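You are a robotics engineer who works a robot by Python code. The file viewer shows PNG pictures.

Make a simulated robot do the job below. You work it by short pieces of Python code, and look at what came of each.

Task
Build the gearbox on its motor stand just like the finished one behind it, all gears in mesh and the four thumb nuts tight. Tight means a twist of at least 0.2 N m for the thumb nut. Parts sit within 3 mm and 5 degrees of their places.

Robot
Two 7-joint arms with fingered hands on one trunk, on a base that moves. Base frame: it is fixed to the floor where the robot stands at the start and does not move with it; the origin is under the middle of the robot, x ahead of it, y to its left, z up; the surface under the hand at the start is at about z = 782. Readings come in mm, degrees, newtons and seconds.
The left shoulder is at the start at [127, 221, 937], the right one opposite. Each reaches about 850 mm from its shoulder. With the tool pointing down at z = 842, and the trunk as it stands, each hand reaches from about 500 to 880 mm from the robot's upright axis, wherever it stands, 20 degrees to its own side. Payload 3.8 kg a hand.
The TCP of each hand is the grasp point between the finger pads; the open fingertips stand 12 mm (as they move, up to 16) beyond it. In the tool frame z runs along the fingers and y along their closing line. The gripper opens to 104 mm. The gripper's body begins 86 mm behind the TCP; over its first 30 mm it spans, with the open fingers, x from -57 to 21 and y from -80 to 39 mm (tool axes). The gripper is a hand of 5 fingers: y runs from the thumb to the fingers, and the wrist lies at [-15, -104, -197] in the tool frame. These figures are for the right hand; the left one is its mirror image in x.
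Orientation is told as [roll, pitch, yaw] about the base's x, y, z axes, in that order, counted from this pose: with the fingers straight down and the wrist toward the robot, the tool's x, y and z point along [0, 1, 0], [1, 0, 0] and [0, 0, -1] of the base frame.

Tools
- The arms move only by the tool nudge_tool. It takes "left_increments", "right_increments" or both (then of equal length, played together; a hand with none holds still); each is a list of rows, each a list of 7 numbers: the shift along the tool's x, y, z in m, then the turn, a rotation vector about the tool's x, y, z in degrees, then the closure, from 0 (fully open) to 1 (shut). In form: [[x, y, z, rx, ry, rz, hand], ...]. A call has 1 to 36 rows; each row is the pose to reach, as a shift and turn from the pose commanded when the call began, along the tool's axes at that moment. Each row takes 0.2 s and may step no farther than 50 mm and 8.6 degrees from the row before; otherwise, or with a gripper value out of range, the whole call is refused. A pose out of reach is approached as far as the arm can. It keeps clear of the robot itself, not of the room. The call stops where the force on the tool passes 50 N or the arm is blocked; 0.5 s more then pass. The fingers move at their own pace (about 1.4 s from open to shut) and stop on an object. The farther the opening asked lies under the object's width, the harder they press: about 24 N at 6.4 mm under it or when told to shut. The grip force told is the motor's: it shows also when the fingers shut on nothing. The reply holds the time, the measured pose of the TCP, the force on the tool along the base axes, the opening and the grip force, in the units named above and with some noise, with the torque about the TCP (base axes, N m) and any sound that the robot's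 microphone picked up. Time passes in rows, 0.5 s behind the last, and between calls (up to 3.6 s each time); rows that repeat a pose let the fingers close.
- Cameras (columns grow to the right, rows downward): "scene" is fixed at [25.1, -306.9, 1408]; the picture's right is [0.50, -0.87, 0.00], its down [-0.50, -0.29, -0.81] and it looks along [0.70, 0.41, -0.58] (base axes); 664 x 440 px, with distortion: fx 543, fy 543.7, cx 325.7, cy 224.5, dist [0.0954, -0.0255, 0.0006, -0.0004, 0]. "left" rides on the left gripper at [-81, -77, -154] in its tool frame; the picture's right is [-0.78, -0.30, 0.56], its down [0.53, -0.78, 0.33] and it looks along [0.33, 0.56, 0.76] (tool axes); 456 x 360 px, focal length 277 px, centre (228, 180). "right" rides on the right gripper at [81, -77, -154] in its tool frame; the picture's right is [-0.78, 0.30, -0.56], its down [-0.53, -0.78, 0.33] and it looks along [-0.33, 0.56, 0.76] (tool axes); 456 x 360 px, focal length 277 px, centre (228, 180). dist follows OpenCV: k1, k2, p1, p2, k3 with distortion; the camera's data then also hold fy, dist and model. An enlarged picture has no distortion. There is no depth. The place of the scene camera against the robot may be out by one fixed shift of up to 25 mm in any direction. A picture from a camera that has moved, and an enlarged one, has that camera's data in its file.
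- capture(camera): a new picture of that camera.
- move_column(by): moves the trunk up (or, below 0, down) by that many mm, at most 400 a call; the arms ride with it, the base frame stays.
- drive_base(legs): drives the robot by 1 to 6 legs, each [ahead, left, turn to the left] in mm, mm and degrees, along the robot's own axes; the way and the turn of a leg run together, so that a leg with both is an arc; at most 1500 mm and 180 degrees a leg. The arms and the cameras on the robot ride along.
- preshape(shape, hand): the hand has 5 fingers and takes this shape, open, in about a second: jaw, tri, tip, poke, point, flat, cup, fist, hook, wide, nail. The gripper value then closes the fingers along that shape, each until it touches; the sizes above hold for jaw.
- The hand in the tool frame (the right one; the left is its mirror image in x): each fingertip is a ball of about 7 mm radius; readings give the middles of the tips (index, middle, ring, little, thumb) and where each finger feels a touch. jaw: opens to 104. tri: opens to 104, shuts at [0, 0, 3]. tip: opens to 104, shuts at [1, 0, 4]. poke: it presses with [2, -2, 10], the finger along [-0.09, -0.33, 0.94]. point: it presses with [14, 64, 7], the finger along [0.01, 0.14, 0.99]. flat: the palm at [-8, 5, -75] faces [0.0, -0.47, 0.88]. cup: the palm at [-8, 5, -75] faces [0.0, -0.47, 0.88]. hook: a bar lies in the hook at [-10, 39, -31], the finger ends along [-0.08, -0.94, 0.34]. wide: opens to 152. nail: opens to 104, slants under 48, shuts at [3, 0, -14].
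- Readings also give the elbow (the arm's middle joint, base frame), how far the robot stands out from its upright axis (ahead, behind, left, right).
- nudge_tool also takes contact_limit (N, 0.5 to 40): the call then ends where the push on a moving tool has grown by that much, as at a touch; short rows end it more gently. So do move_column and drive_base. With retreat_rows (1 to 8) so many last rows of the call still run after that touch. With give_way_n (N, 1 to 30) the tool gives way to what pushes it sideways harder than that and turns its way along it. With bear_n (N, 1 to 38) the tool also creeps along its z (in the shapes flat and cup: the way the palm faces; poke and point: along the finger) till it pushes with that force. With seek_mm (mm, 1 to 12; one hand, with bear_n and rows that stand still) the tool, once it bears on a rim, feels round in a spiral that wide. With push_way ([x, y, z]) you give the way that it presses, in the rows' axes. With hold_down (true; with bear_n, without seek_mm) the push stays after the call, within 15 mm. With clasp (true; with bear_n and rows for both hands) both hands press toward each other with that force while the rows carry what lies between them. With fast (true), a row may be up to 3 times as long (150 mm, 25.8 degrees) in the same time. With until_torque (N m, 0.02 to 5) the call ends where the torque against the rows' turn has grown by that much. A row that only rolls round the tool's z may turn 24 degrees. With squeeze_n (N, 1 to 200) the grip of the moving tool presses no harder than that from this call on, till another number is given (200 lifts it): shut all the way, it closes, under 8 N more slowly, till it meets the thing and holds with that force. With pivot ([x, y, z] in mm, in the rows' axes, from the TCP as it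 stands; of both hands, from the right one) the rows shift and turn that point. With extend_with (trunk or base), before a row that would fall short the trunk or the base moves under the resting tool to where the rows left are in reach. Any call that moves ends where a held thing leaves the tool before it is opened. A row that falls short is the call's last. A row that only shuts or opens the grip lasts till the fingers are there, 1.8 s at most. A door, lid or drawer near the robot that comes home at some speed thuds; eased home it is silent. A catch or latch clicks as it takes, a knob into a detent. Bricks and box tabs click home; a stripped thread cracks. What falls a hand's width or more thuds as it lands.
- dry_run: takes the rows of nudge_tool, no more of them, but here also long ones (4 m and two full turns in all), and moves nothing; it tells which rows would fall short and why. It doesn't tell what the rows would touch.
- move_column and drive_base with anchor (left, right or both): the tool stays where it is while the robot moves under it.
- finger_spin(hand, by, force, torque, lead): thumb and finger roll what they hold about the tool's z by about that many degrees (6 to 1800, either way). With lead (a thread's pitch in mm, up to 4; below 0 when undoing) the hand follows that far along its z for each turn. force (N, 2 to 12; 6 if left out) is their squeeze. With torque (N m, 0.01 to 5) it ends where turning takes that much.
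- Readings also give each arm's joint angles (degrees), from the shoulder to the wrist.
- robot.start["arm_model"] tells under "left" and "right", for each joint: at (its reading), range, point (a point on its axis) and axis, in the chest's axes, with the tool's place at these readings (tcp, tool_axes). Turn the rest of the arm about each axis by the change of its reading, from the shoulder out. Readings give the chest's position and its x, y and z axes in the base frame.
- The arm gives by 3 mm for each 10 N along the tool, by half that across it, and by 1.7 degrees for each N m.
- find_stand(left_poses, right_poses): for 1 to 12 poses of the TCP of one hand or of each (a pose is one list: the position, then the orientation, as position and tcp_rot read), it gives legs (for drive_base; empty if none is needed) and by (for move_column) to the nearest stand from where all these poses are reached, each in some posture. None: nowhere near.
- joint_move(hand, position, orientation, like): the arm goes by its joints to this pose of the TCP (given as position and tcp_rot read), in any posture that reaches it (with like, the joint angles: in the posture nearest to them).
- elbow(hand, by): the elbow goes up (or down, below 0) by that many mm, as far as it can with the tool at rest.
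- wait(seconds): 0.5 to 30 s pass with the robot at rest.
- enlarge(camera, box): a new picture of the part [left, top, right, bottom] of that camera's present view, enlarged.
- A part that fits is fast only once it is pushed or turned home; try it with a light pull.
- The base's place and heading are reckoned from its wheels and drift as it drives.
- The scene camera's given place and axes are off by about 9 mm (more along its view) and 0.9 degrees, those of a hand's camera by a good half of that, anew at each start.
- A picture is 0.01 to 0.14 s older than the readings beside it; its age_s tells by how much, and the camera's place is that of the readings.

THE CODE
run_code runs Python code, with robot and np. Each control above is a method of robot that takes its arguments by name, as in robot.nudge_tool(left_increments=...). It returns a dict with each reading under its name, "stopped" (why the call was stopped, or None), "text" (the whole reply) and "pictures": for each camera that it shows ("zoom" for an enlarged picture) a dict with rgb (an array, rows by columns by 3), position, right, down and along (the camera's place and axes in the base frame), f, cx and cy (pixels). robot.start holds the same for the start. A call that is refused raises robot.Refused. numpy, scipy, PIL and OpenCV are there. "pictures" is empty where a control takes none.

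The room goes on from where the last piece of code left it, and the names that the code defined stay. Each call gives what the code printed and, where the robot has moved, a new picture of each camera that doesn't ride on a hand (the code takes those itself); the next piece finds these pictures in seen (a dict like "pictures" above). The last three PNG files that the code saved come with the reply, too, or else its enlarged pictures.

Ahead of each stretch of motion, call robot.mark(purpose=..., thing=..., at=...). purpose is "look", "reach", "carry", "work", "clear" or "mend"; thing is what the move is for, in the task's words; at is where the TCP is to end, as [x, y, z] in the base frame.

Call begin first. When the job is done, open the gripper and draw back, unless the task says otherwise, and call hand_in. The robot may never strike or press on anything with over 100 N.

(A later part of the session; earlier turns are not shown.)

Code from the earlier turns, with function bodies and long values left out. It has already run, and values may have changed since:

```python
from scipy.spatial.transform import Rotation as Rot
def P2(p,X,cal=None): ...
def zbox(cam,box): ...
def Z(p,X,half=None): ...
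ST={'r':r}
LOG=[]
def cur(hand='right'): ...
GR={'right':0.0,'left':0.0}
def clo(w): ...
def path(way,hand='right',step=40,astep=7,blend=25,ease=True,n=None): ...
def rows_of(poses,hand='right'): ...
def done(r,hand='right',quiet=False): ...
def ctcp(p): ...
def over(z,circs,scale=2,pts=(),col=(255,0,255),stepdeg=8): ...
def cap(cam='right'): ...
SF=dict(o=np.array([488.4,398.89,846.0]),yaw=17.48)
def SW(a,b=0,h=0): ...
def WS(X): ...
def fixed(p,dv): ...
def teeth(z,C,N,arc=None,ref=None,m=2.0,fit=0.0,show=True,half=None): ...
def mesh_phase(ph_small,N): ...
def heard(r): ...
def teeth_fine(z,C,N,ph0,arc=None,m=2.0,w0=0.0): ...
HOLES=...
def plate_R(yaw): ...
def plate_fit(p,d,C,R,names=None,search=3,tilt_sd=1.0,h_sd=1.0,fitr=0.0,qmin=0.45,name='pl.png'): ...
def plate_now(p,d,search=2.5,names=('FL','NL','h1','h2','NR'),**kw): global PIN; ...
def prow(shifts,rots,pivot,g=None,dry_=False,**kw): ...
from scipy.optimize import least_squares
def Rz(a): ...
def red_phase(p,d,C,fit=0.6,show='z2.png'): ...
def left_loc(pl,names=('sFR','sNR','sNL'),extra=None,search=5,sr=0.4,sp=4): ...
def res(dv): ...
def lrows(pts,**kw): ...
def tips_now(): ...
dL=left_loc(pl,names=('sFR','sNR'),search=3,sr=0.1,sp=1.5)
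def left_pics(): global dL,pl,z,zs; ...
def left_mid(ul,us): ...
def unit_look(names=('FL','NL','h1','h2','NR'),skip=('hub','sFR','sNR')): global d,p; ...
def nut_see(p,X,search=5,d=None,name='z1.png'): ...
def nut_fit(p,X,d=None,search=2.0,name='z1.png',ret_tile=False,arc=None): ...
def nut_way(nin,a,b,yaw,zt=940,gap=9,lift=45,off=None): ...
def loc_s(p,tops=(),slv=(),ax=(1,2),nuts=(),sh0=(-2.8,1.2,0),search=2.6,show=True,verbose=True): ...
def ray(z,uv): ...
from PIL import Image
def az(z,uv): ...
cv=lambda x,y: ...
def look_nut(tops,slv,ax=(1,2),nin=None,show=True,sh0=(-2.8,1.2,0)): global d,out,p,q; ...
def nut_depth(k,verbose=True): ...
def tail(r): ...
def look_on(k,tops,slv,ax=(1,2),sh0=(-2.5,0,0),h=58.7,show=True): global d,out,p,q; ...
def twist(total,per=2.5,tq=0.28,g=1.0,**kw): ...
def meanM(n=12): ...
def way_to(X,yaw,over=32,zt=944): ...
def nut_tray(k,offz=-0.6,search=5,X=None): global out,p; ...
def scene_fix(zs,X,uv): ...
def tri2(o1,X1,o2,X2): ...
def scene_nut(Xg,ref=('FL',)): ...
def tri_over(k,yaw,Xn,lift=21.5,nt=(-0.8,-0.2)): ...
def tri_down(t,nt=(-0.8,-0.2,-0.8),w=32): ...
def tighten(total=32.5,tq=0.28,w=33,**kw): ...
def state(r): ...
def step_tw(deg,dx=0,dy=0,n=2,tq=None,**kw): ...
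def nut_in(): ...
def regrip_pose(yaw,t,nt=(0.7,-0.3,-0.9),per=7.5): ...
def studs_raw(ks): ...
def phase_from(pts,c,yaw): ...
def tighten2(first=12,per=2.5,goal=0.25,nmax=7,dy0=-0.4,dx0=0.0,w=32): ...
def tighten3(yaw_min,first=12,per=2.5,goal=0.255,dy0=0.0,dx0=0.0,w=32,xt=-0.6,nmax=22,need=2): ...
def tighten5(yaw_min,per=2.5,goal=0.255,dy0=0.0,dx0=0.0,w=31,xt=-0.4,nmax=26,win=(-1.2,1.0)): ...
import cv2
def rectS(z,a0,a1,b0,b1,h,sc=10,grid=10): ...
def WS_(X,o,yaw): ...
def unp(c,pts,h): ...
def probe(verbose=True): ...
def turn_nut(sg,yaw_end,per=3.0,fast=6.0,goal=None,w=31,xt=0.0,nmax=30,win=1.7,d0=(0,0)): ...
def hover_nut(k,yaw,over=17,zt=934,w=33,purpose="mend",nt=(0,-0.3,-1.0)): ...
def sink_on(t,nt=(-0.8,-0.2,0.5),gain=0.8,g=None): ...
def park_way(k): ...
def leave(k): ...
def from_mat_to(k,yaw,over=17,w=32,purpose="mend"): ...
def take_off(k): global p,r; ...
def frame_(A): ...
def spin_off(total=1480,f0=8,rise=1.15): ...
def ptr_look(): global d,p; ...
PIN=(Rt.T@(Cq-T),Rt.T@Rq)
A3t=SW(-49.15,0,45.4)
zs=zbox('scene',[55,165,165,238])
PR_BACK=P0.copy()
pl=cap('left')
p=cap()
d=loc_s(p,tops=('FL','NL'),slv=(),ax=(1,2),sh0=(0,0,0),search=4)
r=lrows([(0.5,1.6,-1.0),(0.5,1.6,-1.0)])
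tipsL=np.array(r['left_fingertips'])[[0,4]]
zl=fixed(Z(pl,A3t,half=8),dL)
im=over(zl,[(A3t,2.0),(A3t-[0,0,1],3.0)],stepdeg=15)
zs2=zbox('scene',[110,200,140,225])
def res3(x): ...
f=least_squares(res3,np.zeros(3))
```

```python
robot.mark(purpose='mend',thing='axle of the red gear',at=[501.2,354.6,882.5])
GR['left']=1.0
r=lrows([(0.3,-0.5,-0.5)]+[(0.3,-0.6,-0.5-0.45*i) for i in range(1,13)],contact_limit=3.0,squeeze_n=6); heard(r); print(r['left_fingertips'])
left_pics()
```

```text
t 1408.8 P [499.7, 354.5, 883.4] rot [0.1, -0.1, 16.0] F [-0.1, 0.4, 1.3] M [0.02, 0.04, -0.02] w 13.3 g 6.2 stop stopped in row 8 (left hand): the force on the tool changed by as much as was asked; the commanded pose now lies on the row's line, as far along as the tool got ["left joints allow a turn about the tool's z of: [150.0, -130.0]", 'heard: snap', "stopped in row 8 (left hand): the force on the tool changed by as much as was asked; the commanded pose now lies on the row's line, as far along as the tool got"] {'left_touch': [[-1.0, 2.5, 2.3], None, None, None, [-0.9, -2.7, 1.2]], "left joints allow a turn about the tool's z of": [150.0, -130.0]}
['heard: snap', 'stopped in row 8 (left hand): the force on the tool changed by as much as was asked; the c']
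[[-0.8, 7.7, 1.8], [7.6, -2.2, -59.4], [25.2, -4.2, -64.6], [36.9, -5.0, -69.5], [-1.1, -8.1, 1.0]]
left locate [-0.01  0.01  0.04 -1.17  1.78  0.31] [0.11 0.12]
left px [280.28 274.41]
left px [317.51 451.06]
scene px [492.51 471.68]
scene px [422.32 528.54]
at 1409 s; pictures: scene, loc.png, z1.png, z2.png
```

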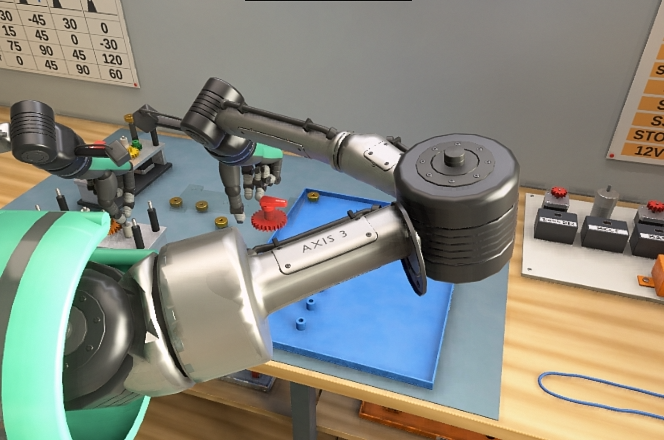

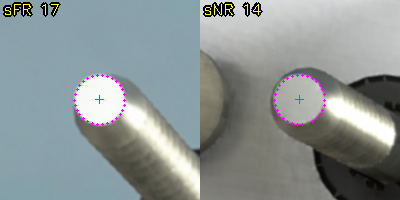

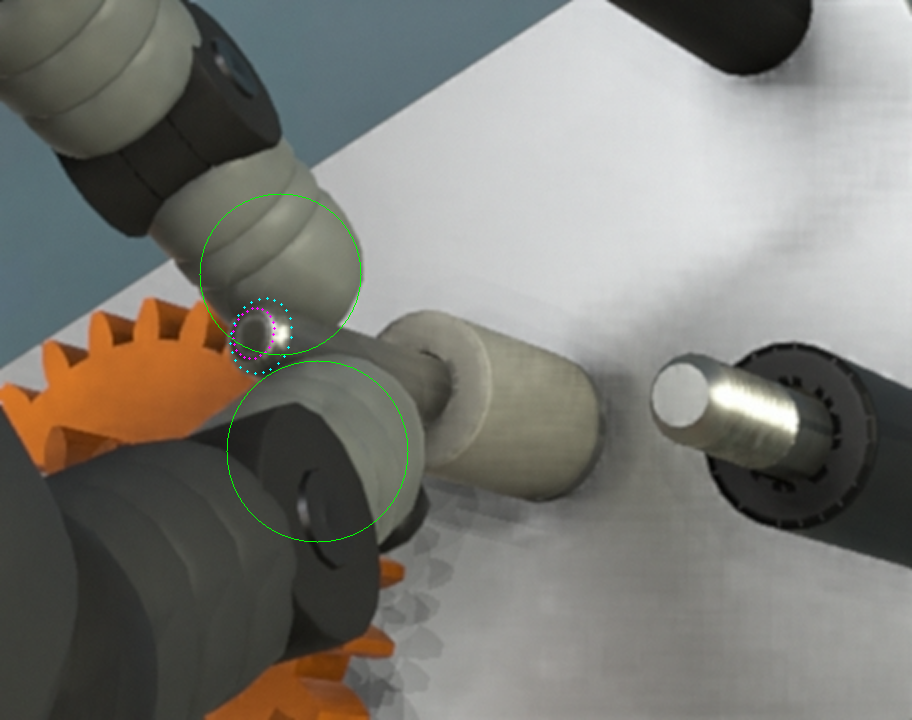

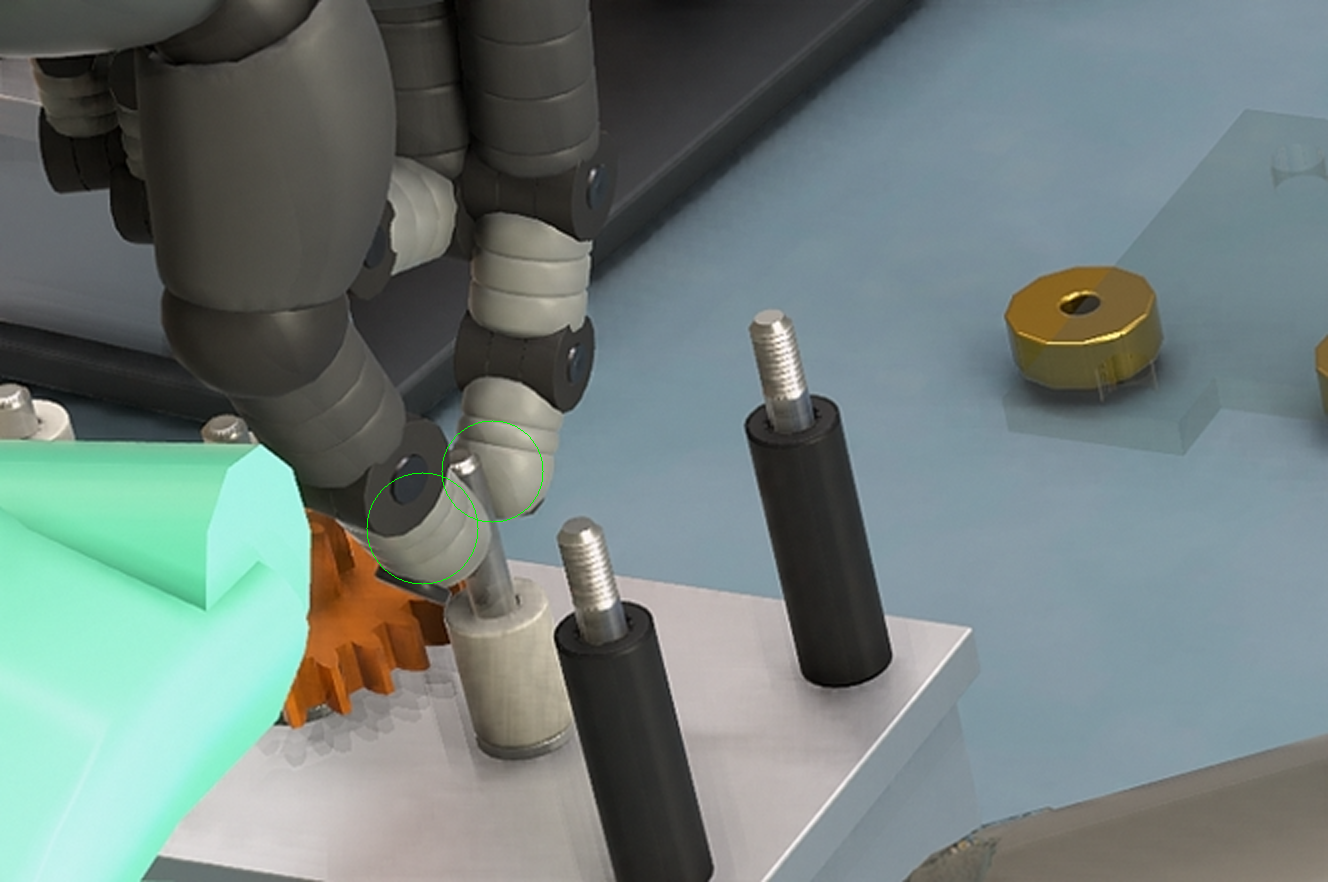

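```python
robot.mark(purpose='clear',thing='axle of the red gear',at=[499.7,354.5,927.0])
GR['left']=clo(28)
r=lrows([(0,0,0),(0,0,0),(0,0,0)]); heard(r); print(r['left_fingertips'],r.get('left_touch'))
if r.get('left_touch') is None and 'pop' not in r['text']:
    r=lrows([(0,0,4),(0,0,14),(0,0,28),(0,0,40),(0,0,44)]); heard(r)
tipsL=np.array(r['left_fingertips'])[[0,4]]
left_pics()
zl=fixed(Z(pl,A3t,half=8),dL); im=over(zl,[(A3t,2.0),(A3t-[0,0,1],3.0)],stepdeg=15); Image.fromarray(im).save('z3.png')
```

```text
t 1410.8 P [499.4, 354.1, 883.5] rot [0.1, -0.1, 16.0] F [-0.1, 0.1, -0.9] M [-0.02, 0.01, 0.01] w 30.1 g 0.0 stop None ["left joints allow a turn about the tool's z of: [150.0, -130.0]"] {'left_mean force': [-0.02, 0.15, 0.31], "left joints allow a turn about the tool's z of": [150.0, -130.0]}
['right_mean force: [0.07, 0.15, -0.82]']
[[0.0, 20.9, 3.5], [8.3, -4.2, -46.5], [25.1, -7.2, -56.2], [35.4, -7.2, -61.6], [-0.5, -20.7, 2.4]] None
t 1412.1 P [501.2, 353.0, 928.6] rot [0.0, -0.1, 16.0] F [-0.4, 0.2, -0.1] M [0.02, 0.0, 0.02] w 30.2 g 0.0 stop None ["left joints allow a turn about the tool's z of: [150.0, -120.0]"] {"left joints allow a turn about the tool's z of": [150.0, -120.0]}
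[]
left locate [-0.01  0.01  0.04 -0.58  1.28  0.43] [0.09 0.09]
left px [244. 148.]
left px [385.59 592.73]
scene px [477.12 151.32]
scene px [311.11 308.56]
at 1412 s; pictures: scene, z1.png, z2.png, z3.png
```

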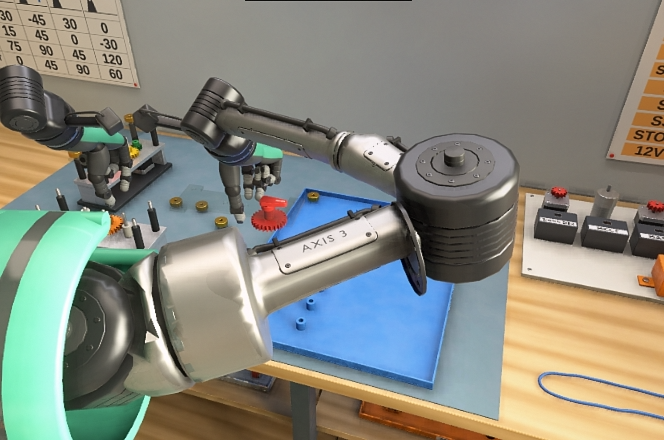

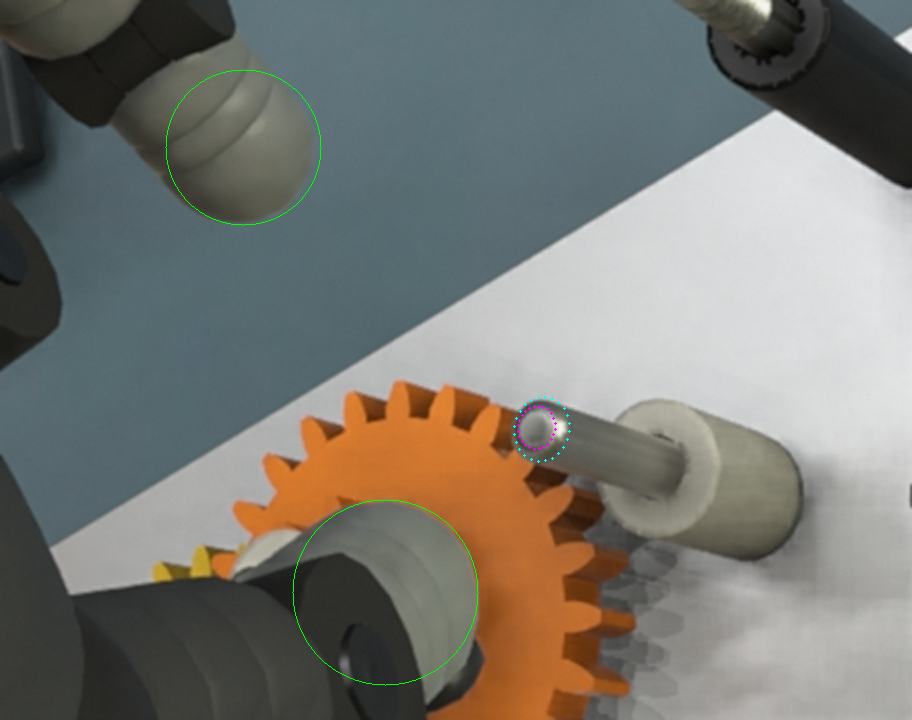

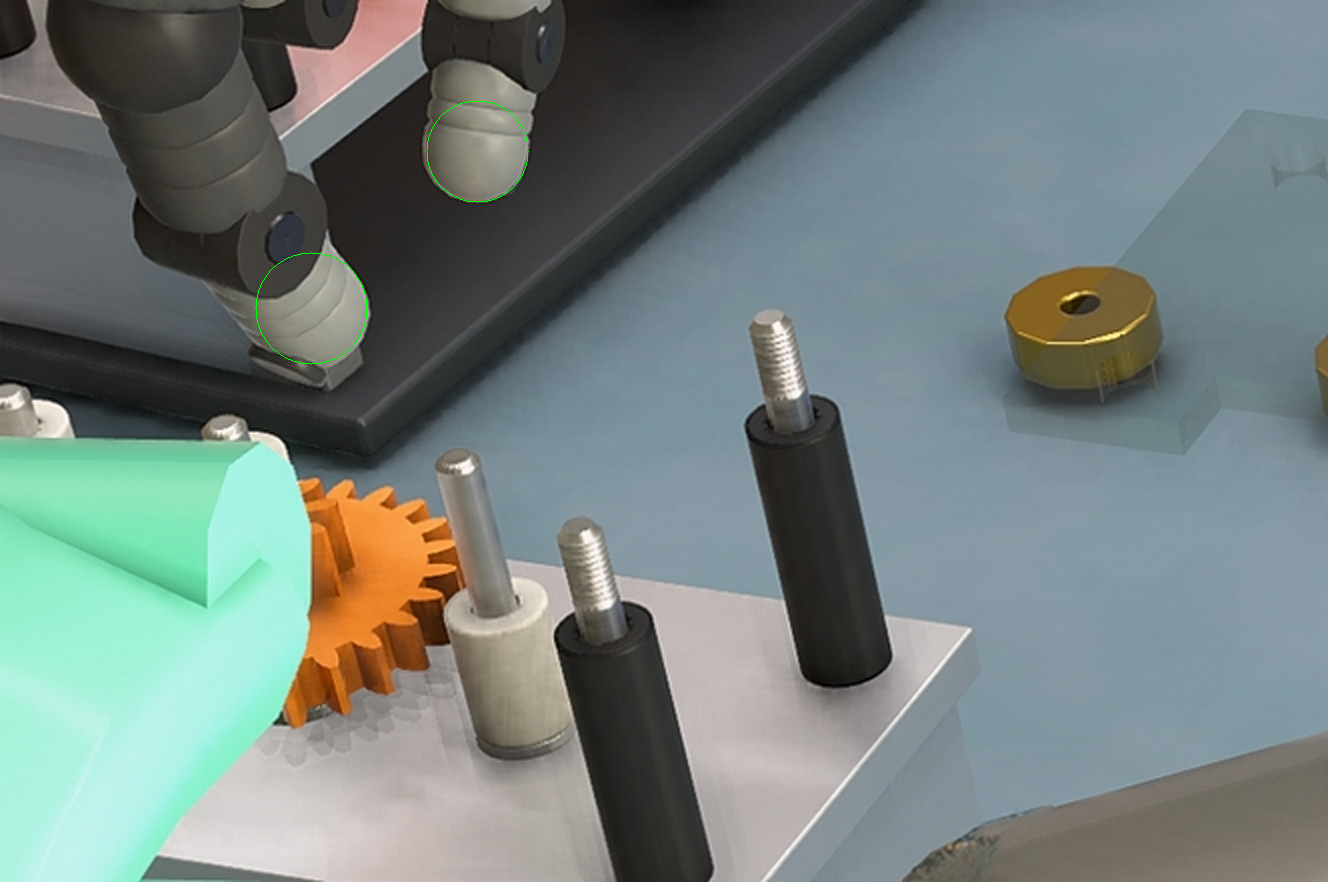

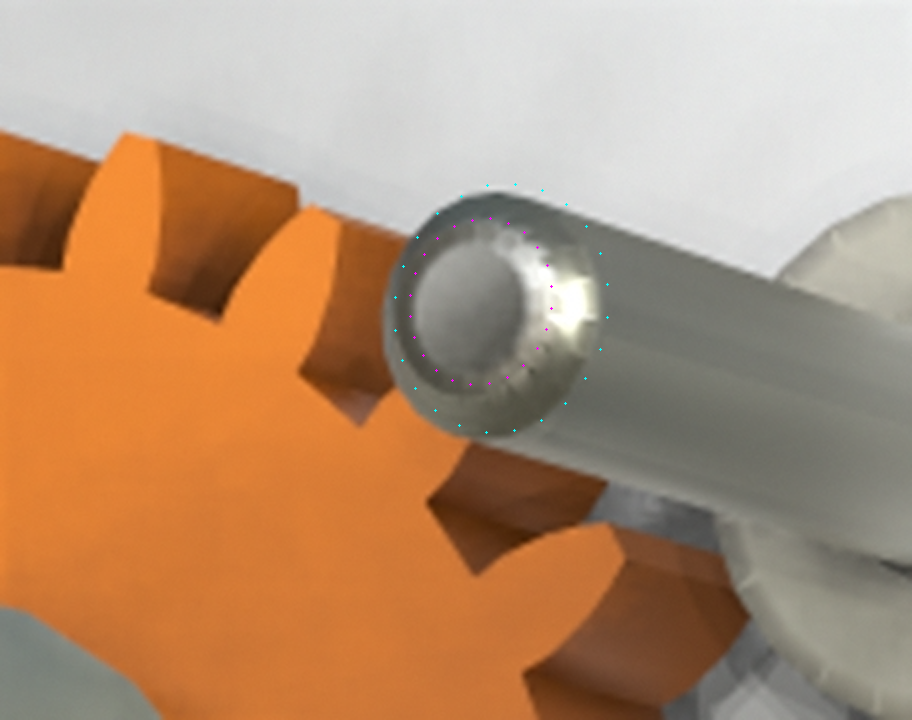

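```python
for l in LOG:
    h=[x for x in l['text'].split('\n') if 'heard' in x]
    if h: print(l['clock'],h,l['right_position'],l['right_tcp_rot'][2])
```

```text
25.9 ['heard: snap'] [471.8, 447.5, 861.7] 17.6
45.4 ['heard: snap'] [479.3, 417.4, 866.9] 17.6
63.2 ['heard: pop'] [482.5, 415.7, 864.2] 21.6
78.8 ['heard: snap'] [480.5, 413.8, 880.3] 17.5
95.1 ['heard: snap'] [494.6, 378.0, 864.2] 17.4
114.2 ['heard: pop'] [494.2, 384.8, 861.7] 17.8
121.5 ['heard: snap'] [491.2, 382.3, 882.6] 17.8
149.4 ['heard: snap'] [503.0, 349.8, 869.0] 17.6
191.2 ['heard: pop'] [480.9, 366.6, 892.9] 10.7
195.8 ['heard: pop'] [473.4, 379.7, 899.7] 14.0
206.6 ['heard: snap'] [499.5, 386.3, 915.6] 14.0
209.9 ['heard: snap'] [509.1, 349.4, 918.8] 14.0
217.9 ['heard: pop'] [503.2, 349.3, 898.6] 8.8
221.9 ['heard: snap'] [510.3, 351.9, 917.7] 8.8
226.5 ['heard: pop'] [504.2, 349.8, 913.5] 8.8
233.5 ['heard: snap'] [508.9, 350.9, 918.0] 8.8
499.2 ['heard: pop'] [503.6, 347.5, 910.6] 19.7
501.4 ['heard: snap'] [503.1, 349.7, 905.2] 19.8
530.0 ['heard: snap'] [566.7, 139.8, 938.2] 17.2
943.5 ['heard: pop'] [495.6, 302.8, 899.3] -62.3
1408.8 ['heard: snap'] [563.7, 141.1, 938.9] 16.3
at 1412 s; pictures: none, as the robot has not moved
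```

```python
n=17
PL=cur('left')[0]
psL=path([(PL+[-10,14,24],None,clo(40)),(np.array([330,570,1020.]),24,clo(90)),(np.array([224,654,1041.]),26.6,0.0)],'left',n=15,blend=40); psL+=[psL[-1]]*(n-15)
psR=path([(PR_BACK+[0,0,1],None,1.0)],'right',n=13); psR=[(cur()[0],cur()[1],1.0)]*4+psR
rR=rows_of(psR,'right'); rL=rows_of(psL,'left')
t_=robot.dry_run(left_increments=rL,right_increments=rR)['text']; print(t_[:200])
robot.mark(purpose='carry',thing='cover plate with red gear',at=[492.2,386.1,938.3])
if t_.startswith('every row'):
    r=done(robot.nudge_tool(left_increments=rL,right_increments=rR)); GR['left']=0.0; heard(r)
def plate_move(Cq,Rq,T_,Rt_,hs,gain=1.0,fs=None,tilt=1.0,off=(0,0),**kw):
    B=WS(Cq+Rq@[0,0,-5]); e=gain*(SW(off[0],off[1],0)-SW(B[0],B[1],0)); w=Rot.from_matrix(plate_R(SF['yaw'])@Rq.T).as_rotvec(degrees=True)*[tilt,tilt,gain]
    fs=fs or [1]*len(hs); fs=list(fs)+[1]*(len(hs)-len(fs))
    print('fix',e,w)
    return prow([e*f_+[0,0,h_-B[2]] for h_,f_ in zip(hs,fs)],[w*f_ for f_ in fs],PIN[0],**kw)
def unit_look(names=('FL','NL','h1','h2','NR'),tops=('FL','NL','NR'),ax=(1,2)):
    global p,d
    p=cap(); d=loc_s(p,tops=tops,slv=(),ax=ax,sh0=(0,0,0),search=4)
    out=plate_now(p,d,search=1.2,names=names); Cq,Rq=out[:2]
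    print({k:np.round(WS(Cq+Rq@[a,b,-5])-[a,b,0],2).tolist() for k,((a,b),r_) in HOLES.items() if k in('FL','NL','FR','NR','big','h1','h2')})
    ph,c=red_phase(p,d,Cq+Rq@[-49.17,0,-18.1],fit=0.8); print('gear in plate',Rq.T@(c-Cq))
    return out,ph,c
out,ph,c=unit_look(tops=('FL','NL'))
```

```text
every row is in reach
left fingertips at the last pose, as now bent (base frame): [[241.0, 664.0, 1037.0], [215.0, 660.0, 1088.0], [205.0, 674.0, 1096.0], [199.0, 683.0, 1103.0], [204.0, 645.0, 1038.0
t 1416.0 P [491.4, 385.1, 937.3] rot [-0.2, -0.3, 16.3] F [0.0, 0.6, -1.2] M [0.02, -0.02, 0.02] w 44.8 g 7.4 stop None ["left joints allow a turn about the tool's z of: [110.0, -50.0]", "right joints allow a turn about the tool's z of: [120.0, -180.0]"] {'right_touch': [[8.7, 23.6, 4.1], [-8.8, 25.5, 3.6], None, None, [0.3, -24.3, 3.2]], "right joints allow a turn about the tool's z of": [120.0, -180.0]}
[]
locate [-0.11  0.05  0.01  0.03 -0.25  0.37] {'topFL': 0.07, 'topNL': 0.08, 'ax1': 0.1, 'ax2': 0.27}
plate moved [ 0.35 -0.1   0.05  0.37  0.06  0.65] {'FL': 0.05, 'NL': 0.06, 'h1': 0.0, 'h2': 0.06, 'NR': 0.02} yaw 16.44 slope along a -0.25 b 0.45
in tool [14.89 -0.02 -0.77] turn [-0.41 -0.18  0.32]
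{'FL': [-0.49, 0.99, 88.49], 'NL': [-0.71, 0.99, 88.09], 'FR': [-0.49, 1.71, 89.23], 'NR': [-0.71, 1.71, 88.83], 'h1': [-0.6, 1.26, 88.57], 'h2': [-0.6, 1.4, 88.72], 'big': [-0.6, 1.56, 88.88]}
26 n 107 centre [-49.6    0.9   75.78] phase 0.74 half widths {np.float64(-1.0): np.float64(1.51), np.float64(-0.5): np.float64(1.41), np.float64(0.0): np.float64(1.29), np.float64(0.5): np.float64(1.12), np.float64(1.0): np.float64(0.89)} mad 0.034
gear in plate [-48.94  -0.76 -18.09]
at 1418 s; pictures: scene, loc.png, pl.png, z2.png
```

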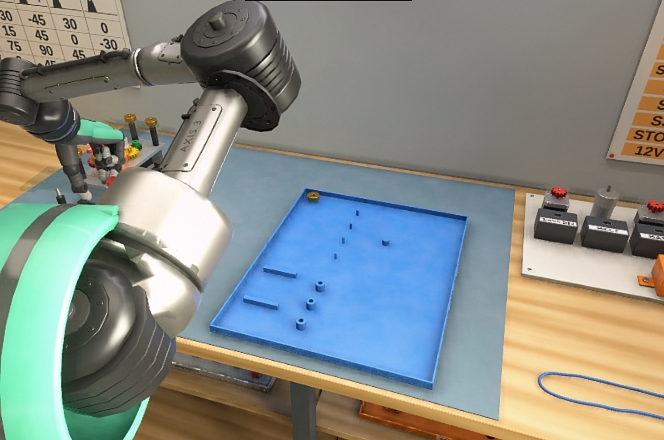

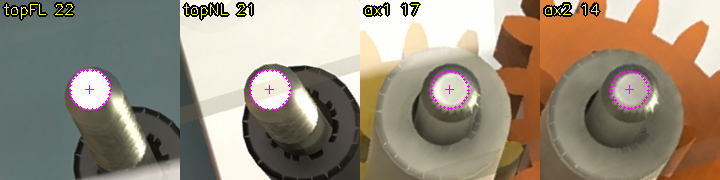

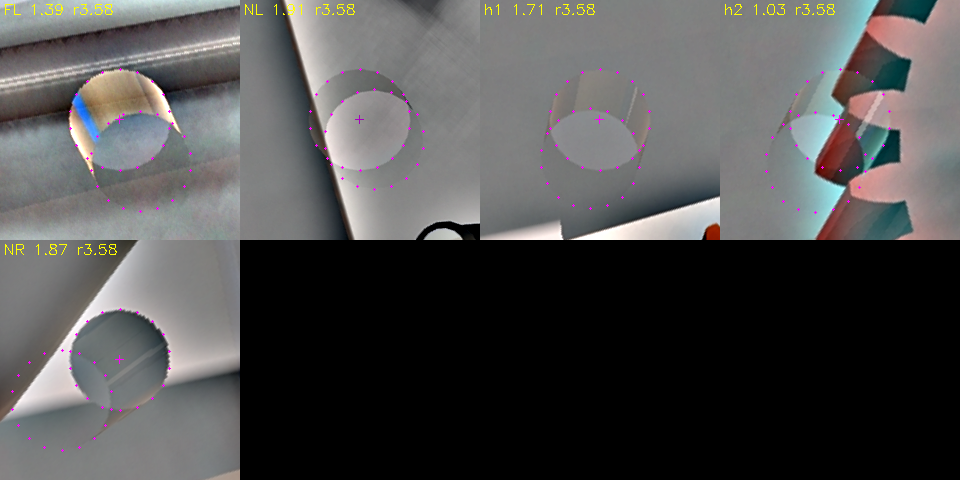

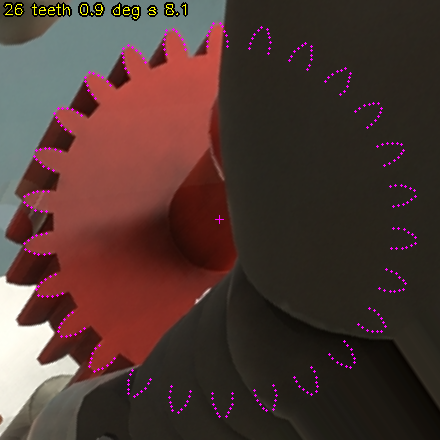

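```python
z=fixed(Z(p,SW(-13.12,0,26),half=36),d)
Image.fromarray(cv2.resize(z['rgb'],None,fx=2,fy=2,interpolation=cv2.INTER_CUBIC)).save('z1.png')
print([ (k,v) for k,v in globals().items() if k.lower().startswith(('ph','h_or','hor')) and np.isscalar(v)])
```

```text
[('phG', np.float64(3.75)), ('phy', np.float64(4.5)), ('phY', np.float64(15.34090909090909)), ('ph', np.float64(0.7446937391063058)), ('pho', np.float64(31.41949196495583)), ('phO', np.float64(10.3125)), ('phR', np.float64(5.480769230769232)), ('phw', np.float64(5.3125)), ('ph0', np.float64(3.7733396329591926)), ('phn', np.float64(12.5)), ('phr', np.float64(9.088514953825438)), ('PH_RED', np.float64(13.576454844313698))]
at 1420 s; pictures: z1.png
```

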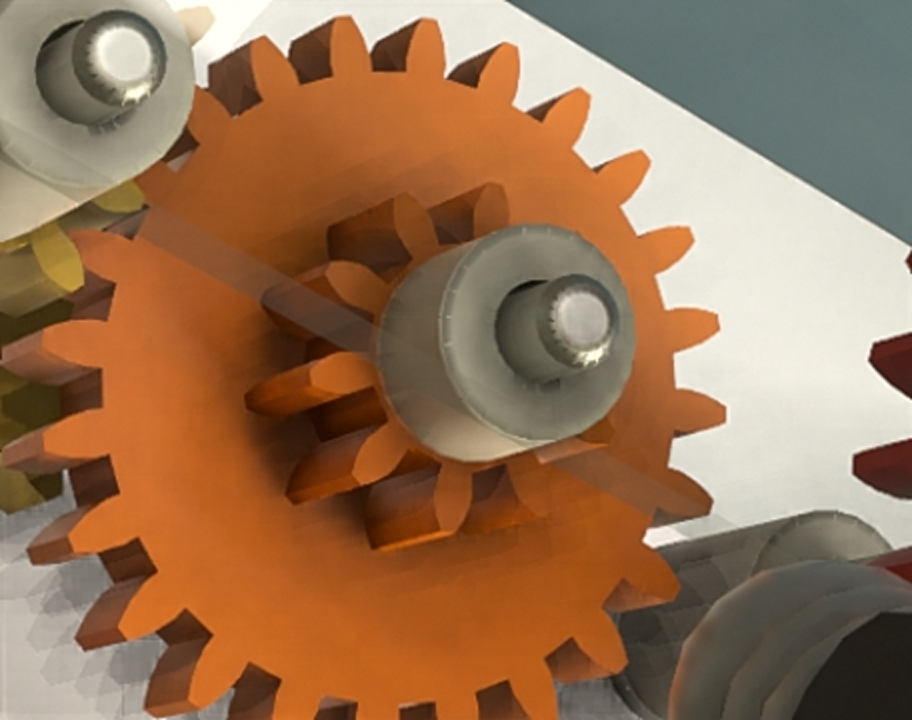

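```python
ts=[]
for h_ in (27.2,28.2,29.2):
    ph_,c_,t=teeth(z,SW(-13.12,0,h_),10,arc=(-120,70),fit=0.2); ts.append(t)
    try:
        ph2,c2=teeth_fine(z,c_,10,ph_,arc=(-120,70)); print(h_,ph_,ph2,'needs',mesh_phase(ph2,26))
    except Exception as e: print(e)
Image.fromarray(np.hstack(ts)).save('z1.png')
```

```text
10 n 30 centre [-13.82   0.75  27.2 ] phase 32.31 half widths {np.float64(-1.0): np.float64(1.36), np.float64(-0.5): np.float64(1.34), np.float64(0.0): np.float64(1.19), np.float64(0.5): np.float64(0.99), np.float64(1.0): np.float64(0.68)} mad 0.039
27.2 30.0 32.31273496136647 needs 3.079717322551346
10 n 50 centre [-13.54   0.45  28.2 ] phase 32.62 half widths {np.float64(-1.0): np.float64(1.34), np.float64(-0.5): np.float64(1.36), np.float64(0.0): np.float64(1.28), np.float64(0.5): np.float64(1.1), np.float64(1.0): np.float64(0.95)} mad 0.042
28.2 31.5 32.62408007516696 needs 2.959969201858854
10 n 53 centre [-13.14   0.15  29.2 ] phase 32.92 half widths {np.float64(-1.0): np.float64(1.31), np.float64(-0.5): np.float64(1.35), np.float64(0.0): np.float64(1.28), np.float64(0.5): np.float64(1.09), np.float64(1.0): np.float64(0.87)} mad 0.026
29.2 32.25 32.91525202234487 needs 2.8479799914058077
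at 1420 s; pictures: z1.png
```

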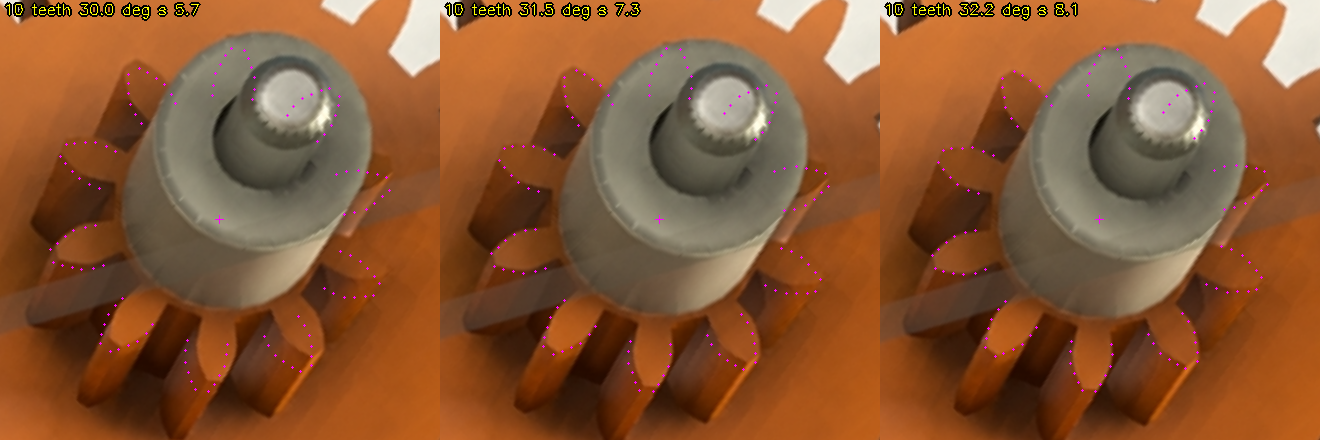

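```python
def unit_move(out,c,hs,fs=None,yaw=0.3,gain=1.0,goff=(0,0),tilt=1.0,**kw):
    """gear centre c over its axle (+goff), plate bottom at hs, plate yaw = stand + yaw"""
    Cq,Rq,T_,Rt_=out; B=WS(c); hb=WS(Cq+Rq@[0,0,-5])[2]
    e=gain*(SW(-49.12+goff[0],goff[1],0)-SW(B[0],B[1],0)); w=Rot.from_matrix(plate_R(SF['yaw']+yaw)@Rq.T).as_rotvec(degrees=True)*[tilt,tilt,gain]
    fs=fs or [1]*len(hs); fs=list(fs)+[1]*(len(hs)-len(fs)); print('fix',WS(SF['o']+e),w)
    return prow([e*f_+[0,0,h_-hb] for h_,f_ in zip(hs,fs)],[w*f_ for f_ in fs],Rt_.T@(c-T_),**kw)
robot.mark(purpose='carry',thing='cover plate with red gear',at=[491.5,386.0,889.0])
r=unit_move(out,c,[85,79,73,69.5,68],fs=[0.4,0.8,1],contact_limit=2.5); heard(r)
out,ph,c=unit_look()
```

```text
fix [ 0.48 -0.9   0.  ] [0.11 0.5  0.06]
t 1421.8 P [492.3, 387.3, 917.9] rot [0.2, 0.3, 16.3] F [-0.4, -0.7, -1.2] M [-0.01, -0.02, -0.01] w 45.3 g 7.5 stop None ["right joints allow a turn about the tool's z of: [120.0, -180.0]"] {'right_touch': [[8.8, 25.2, 3.7], [-9.3, 23.9, 3.9], None, None, [1.4, -25.1, 3.2]], "right joints allow a turn about the tool's z of": [120.0, -180.0]}
[]
locate [ 0.19 -0.1   0.95 -0.69  1.58  4.09] {'topFL': 0.78, 'topNL': 0.1, 'topNR': 0.06, 'ax1': 1.84, 'ax2': 2.54}
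plate moved [-0.26 -0.72  0.09 -0.03  0.37  0.05] {'FL': 0.04, 'NL': 0.05, 'h1': 0.04, 'h2': 0.03, 'NR': 0.02} yaw 15.98 slope along a 0.81 b -0.09
in tool [14.27 -0.47 -0.86] turn [-0.05 -0.11  0.28]
{'FL': [0.75, 1.25, 67.01], 'NL': [0.94, 1.25, 67.09], 'FR': [0.76, 0.6, 64.62], 'NR': [0.96, 0.6, 64.7], 'h1': [0.85, 1.01, 66.15], 'h2': [0.86, 0.88, 65.67], 'big': [0.86, 0.74, 65.16]}
26 n 105 centre [-48.18   0.6   52.07] phase 1.04 half widths {np.float64(-1.0): np.float64(1.45), np.float64(-0.5): np.float64(1.39), np.float64(0.0): np.float64(1.28), np.float64(0.5): np.float64(1.1), np.float64(1.0): np.float64(0.89)} mad 0.042
gear in plate [-49.23  -0.12 -18.1 ]
at 1424 s; pictures: scene, loc.png, pl.png, z2.png
```

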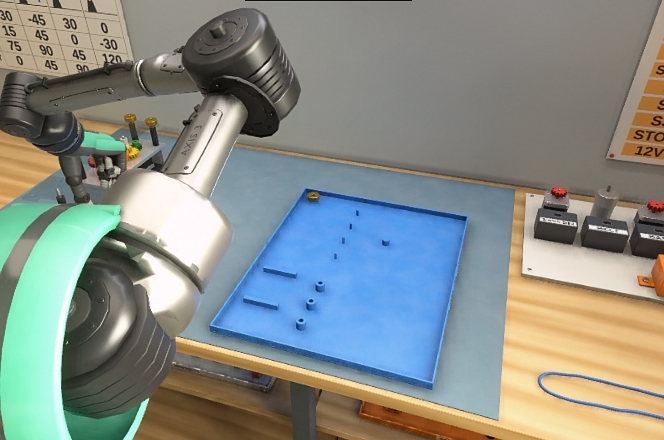

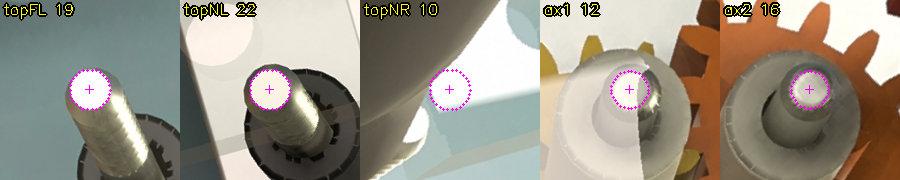

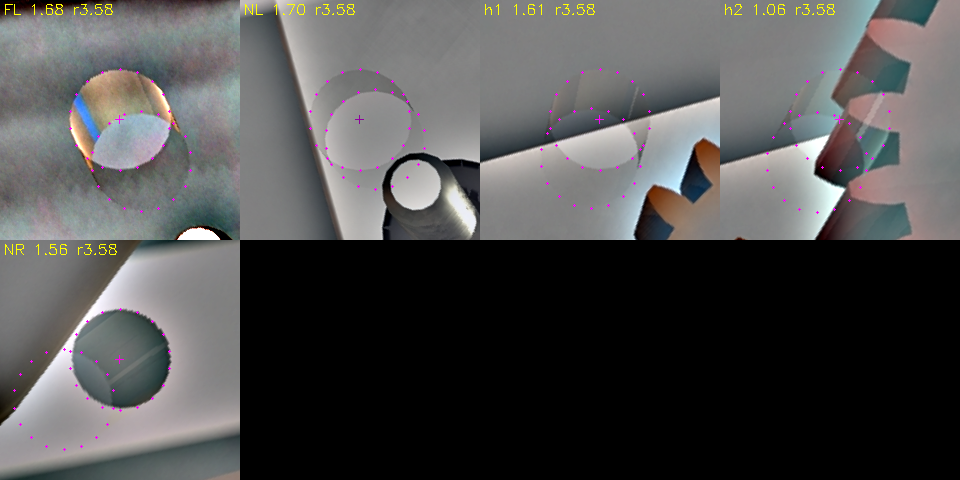

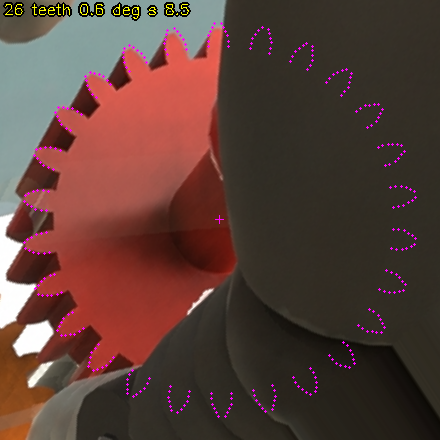

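```python
out,ph,c=unit_look(tops=('FL','NL'),ax=(1,2))
```

```text
locate [-0.06  0.05  0.02  0.68 -0.56  0.81] {'topFL': 0.04, 'topNL': 0.05, 'ax1': 0.23, 'ax2': 0.07}
plate moved [-0.44  0.43  0.08  0.8   1.38 -0.22] {'FL': 0.07, 'NL': 0.05, 'h1': 0.07, 'h2': 0.15, 'NR': 0.07} yaw 16.32 slope along a 1.26 b -1.60
in tool [14.81 -0.77 -0.94] turn [1.05 1.06 0.49]
{'FL': [1.43, 0.14, 71.42], 'NL': [1.32, 0.16, 72.87], 'FR': [1.47, 0.39, 67.69], 'NR': [1.37, 0.41, 69.14], 'h1': [1.39, 0.25, 70.74], 'h2': [1.4, 0.29, 69.99], 'big': [1.41, 0.35, 69.2]}
26 n 105 centre [-47.95   0.4   56.11] phase 1.24 half widths {np.float64(-1.0): np.float64(1.48), np.float64(-0.5): np.float64(1.39), np.float64(0.0): np.float64(1.28), np.float64(0.5): np.float64(1.11), np.float64(1.0): np.float64(0.9)} mad 0.036
gear in plate [-49.64   0.42 -18.08]
at 1428 s; pictures: loc.png, pl.png, z2.png
```

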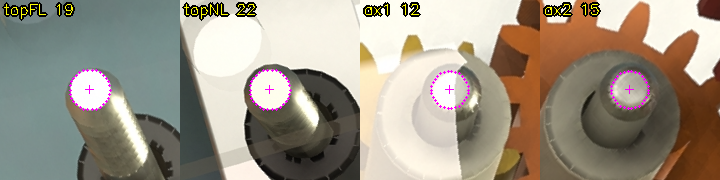

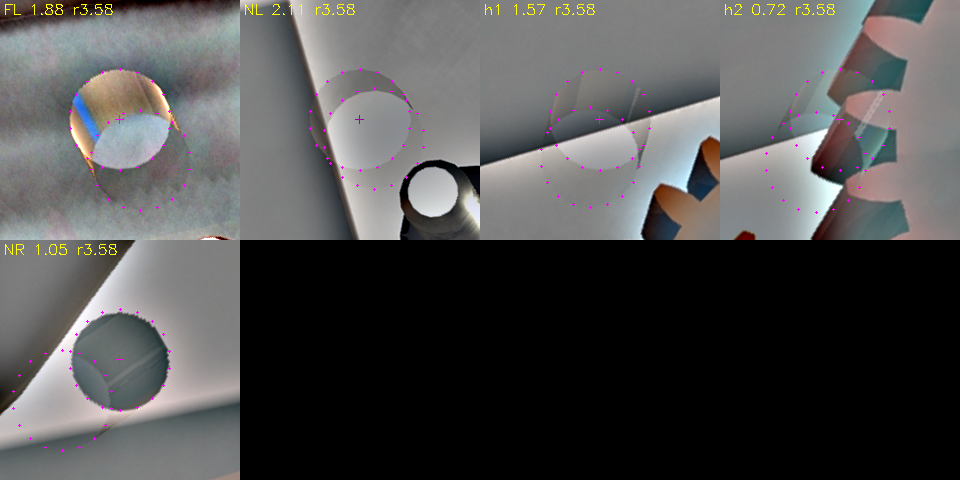

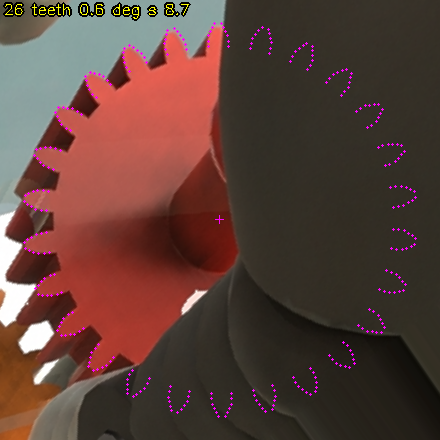

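```python
PIN0=(np.array([14.8,-0.3,-0.8]),Rot.from_rotvec([-0.3,-0.25,0.4],degrees=True).as_matrix()@np.diag([1,1,-1.]))
def unit_look(names=('FL','NL','h1','h2','NR'),tops=('FL','NL'),ax=(1,2),tilt_sd=0.15,h_sd=0.1,gear=True):
    global p,d,PIN
    p=cap(); d=loc_s(p,tops=tops,slv=(),ax=ax,sh0=(0,0,0),search=3.5)
    T,Rt=ctcp(fixed(p,d)); Cq,Rq=plate_fit(p,d,T+Rt@PIN0[0],Rt@PIN0[1],names=names,search=1.2,tilt_sd=tilt_sd,h_sd=h_sd)
    PIN=(Rt.T@(Cq-T),Rt.T@Rq); print('TCP',WS(T),'in tool',PIN[0],'turn',Rot.from_matrix(PIN[1]@np.diag([1,1,-1])).as_rotvec(degrees=True))
    print({k:np.round(WS(Cq+Rq@[a,b,-5])-[a,b,0],2).tolist() for k,((a,b),r_) in HOLES.items()})
    ph=c=None
    if gear:
        ph,c=red_phase(p,d,Cq+Rq@[-49.17,0,-18.1],fit=0.8); print('gear in plate',Rq.T@(c-Cq))
    return (Cq,Rq,T,Rt),ph,c
out,ph,c=unit_look()
```

```text
locate [-0.06  0.05  0.02  0.7  -0.57  0.78] {'topFL': 0.05, 'topNL': 0.06, 'ax1': 0.24, 'ax2': 0.08}
plate moved [-0.23 -0.53 -0.02 -0.38 -0.07  0.35] {'FL': 2.58, 'NL': 0.07, 'h1': 0.47, 'h2': 0.46, 'NR': 0.04} yaw 16.74 slope along a -0.44 b -0.29
TCP [-13.52   1.32  74.32] in tool [14.36 -0.67 -0.78] turn [-0.26 -0.64  0.05]
{'FL': [1.03, -0.32, 69.37], 'NL': [0.54, -0.32, 69.63], 'FR': [1.04, 1.29, 70.68], 'NR': [0.55, 1.29, 70.94], 'h1': [0.79, 0.29, 69.99], 'h2': [0.79, 0.61, 70.25], 'big': [0.79, 0.95, 70.53]}
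26 n 104 centre [-47.95  -0.2   57.43] phase 0.48 half widths {np.float64(-1.0): np.float64(1.49), np.float64(-0.5): np.float64(1.42), np.float64(0.0): np.float64(1.33), np.float64(0.5): np.float64(1.16), np.float64(1.0): np.float64(0.97)} mad 0.048
gear in plate [-48.63  -1.09 -18.1 ]
at 1433 s; pictures: loc.png, pl.png, z2.png
```

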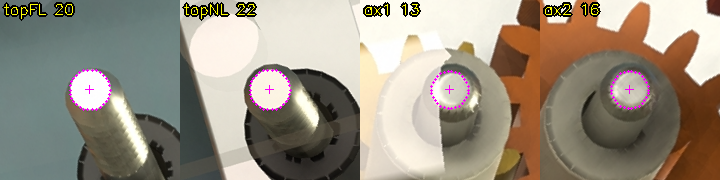

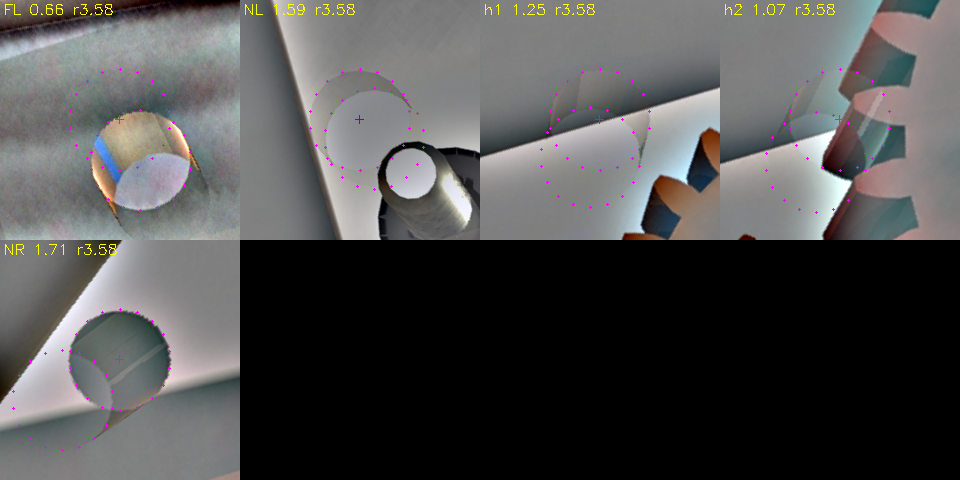

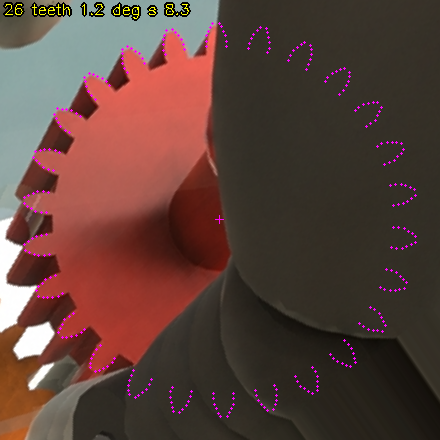

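```python
ims=[]
for i in range(4):
    q=cap(); z=zbox('right',[20,110,150,213]); ims.append(z['rgb']); 
Image.fromarray(np.vstack([np.hstack(ims[:2]),np.hstack(ims[2:])])).save('z1.png')
Image.fromarray(cv2.resize(q['rgb'],None,fx=2,fy=2,interpolation=cv2.INTER_CUBIC)).save('a.png')
r=robot.capture(camera='right'); print(r['text'])
```

```text
taken
at 1436 s; pictures: z1.png, a.png
```

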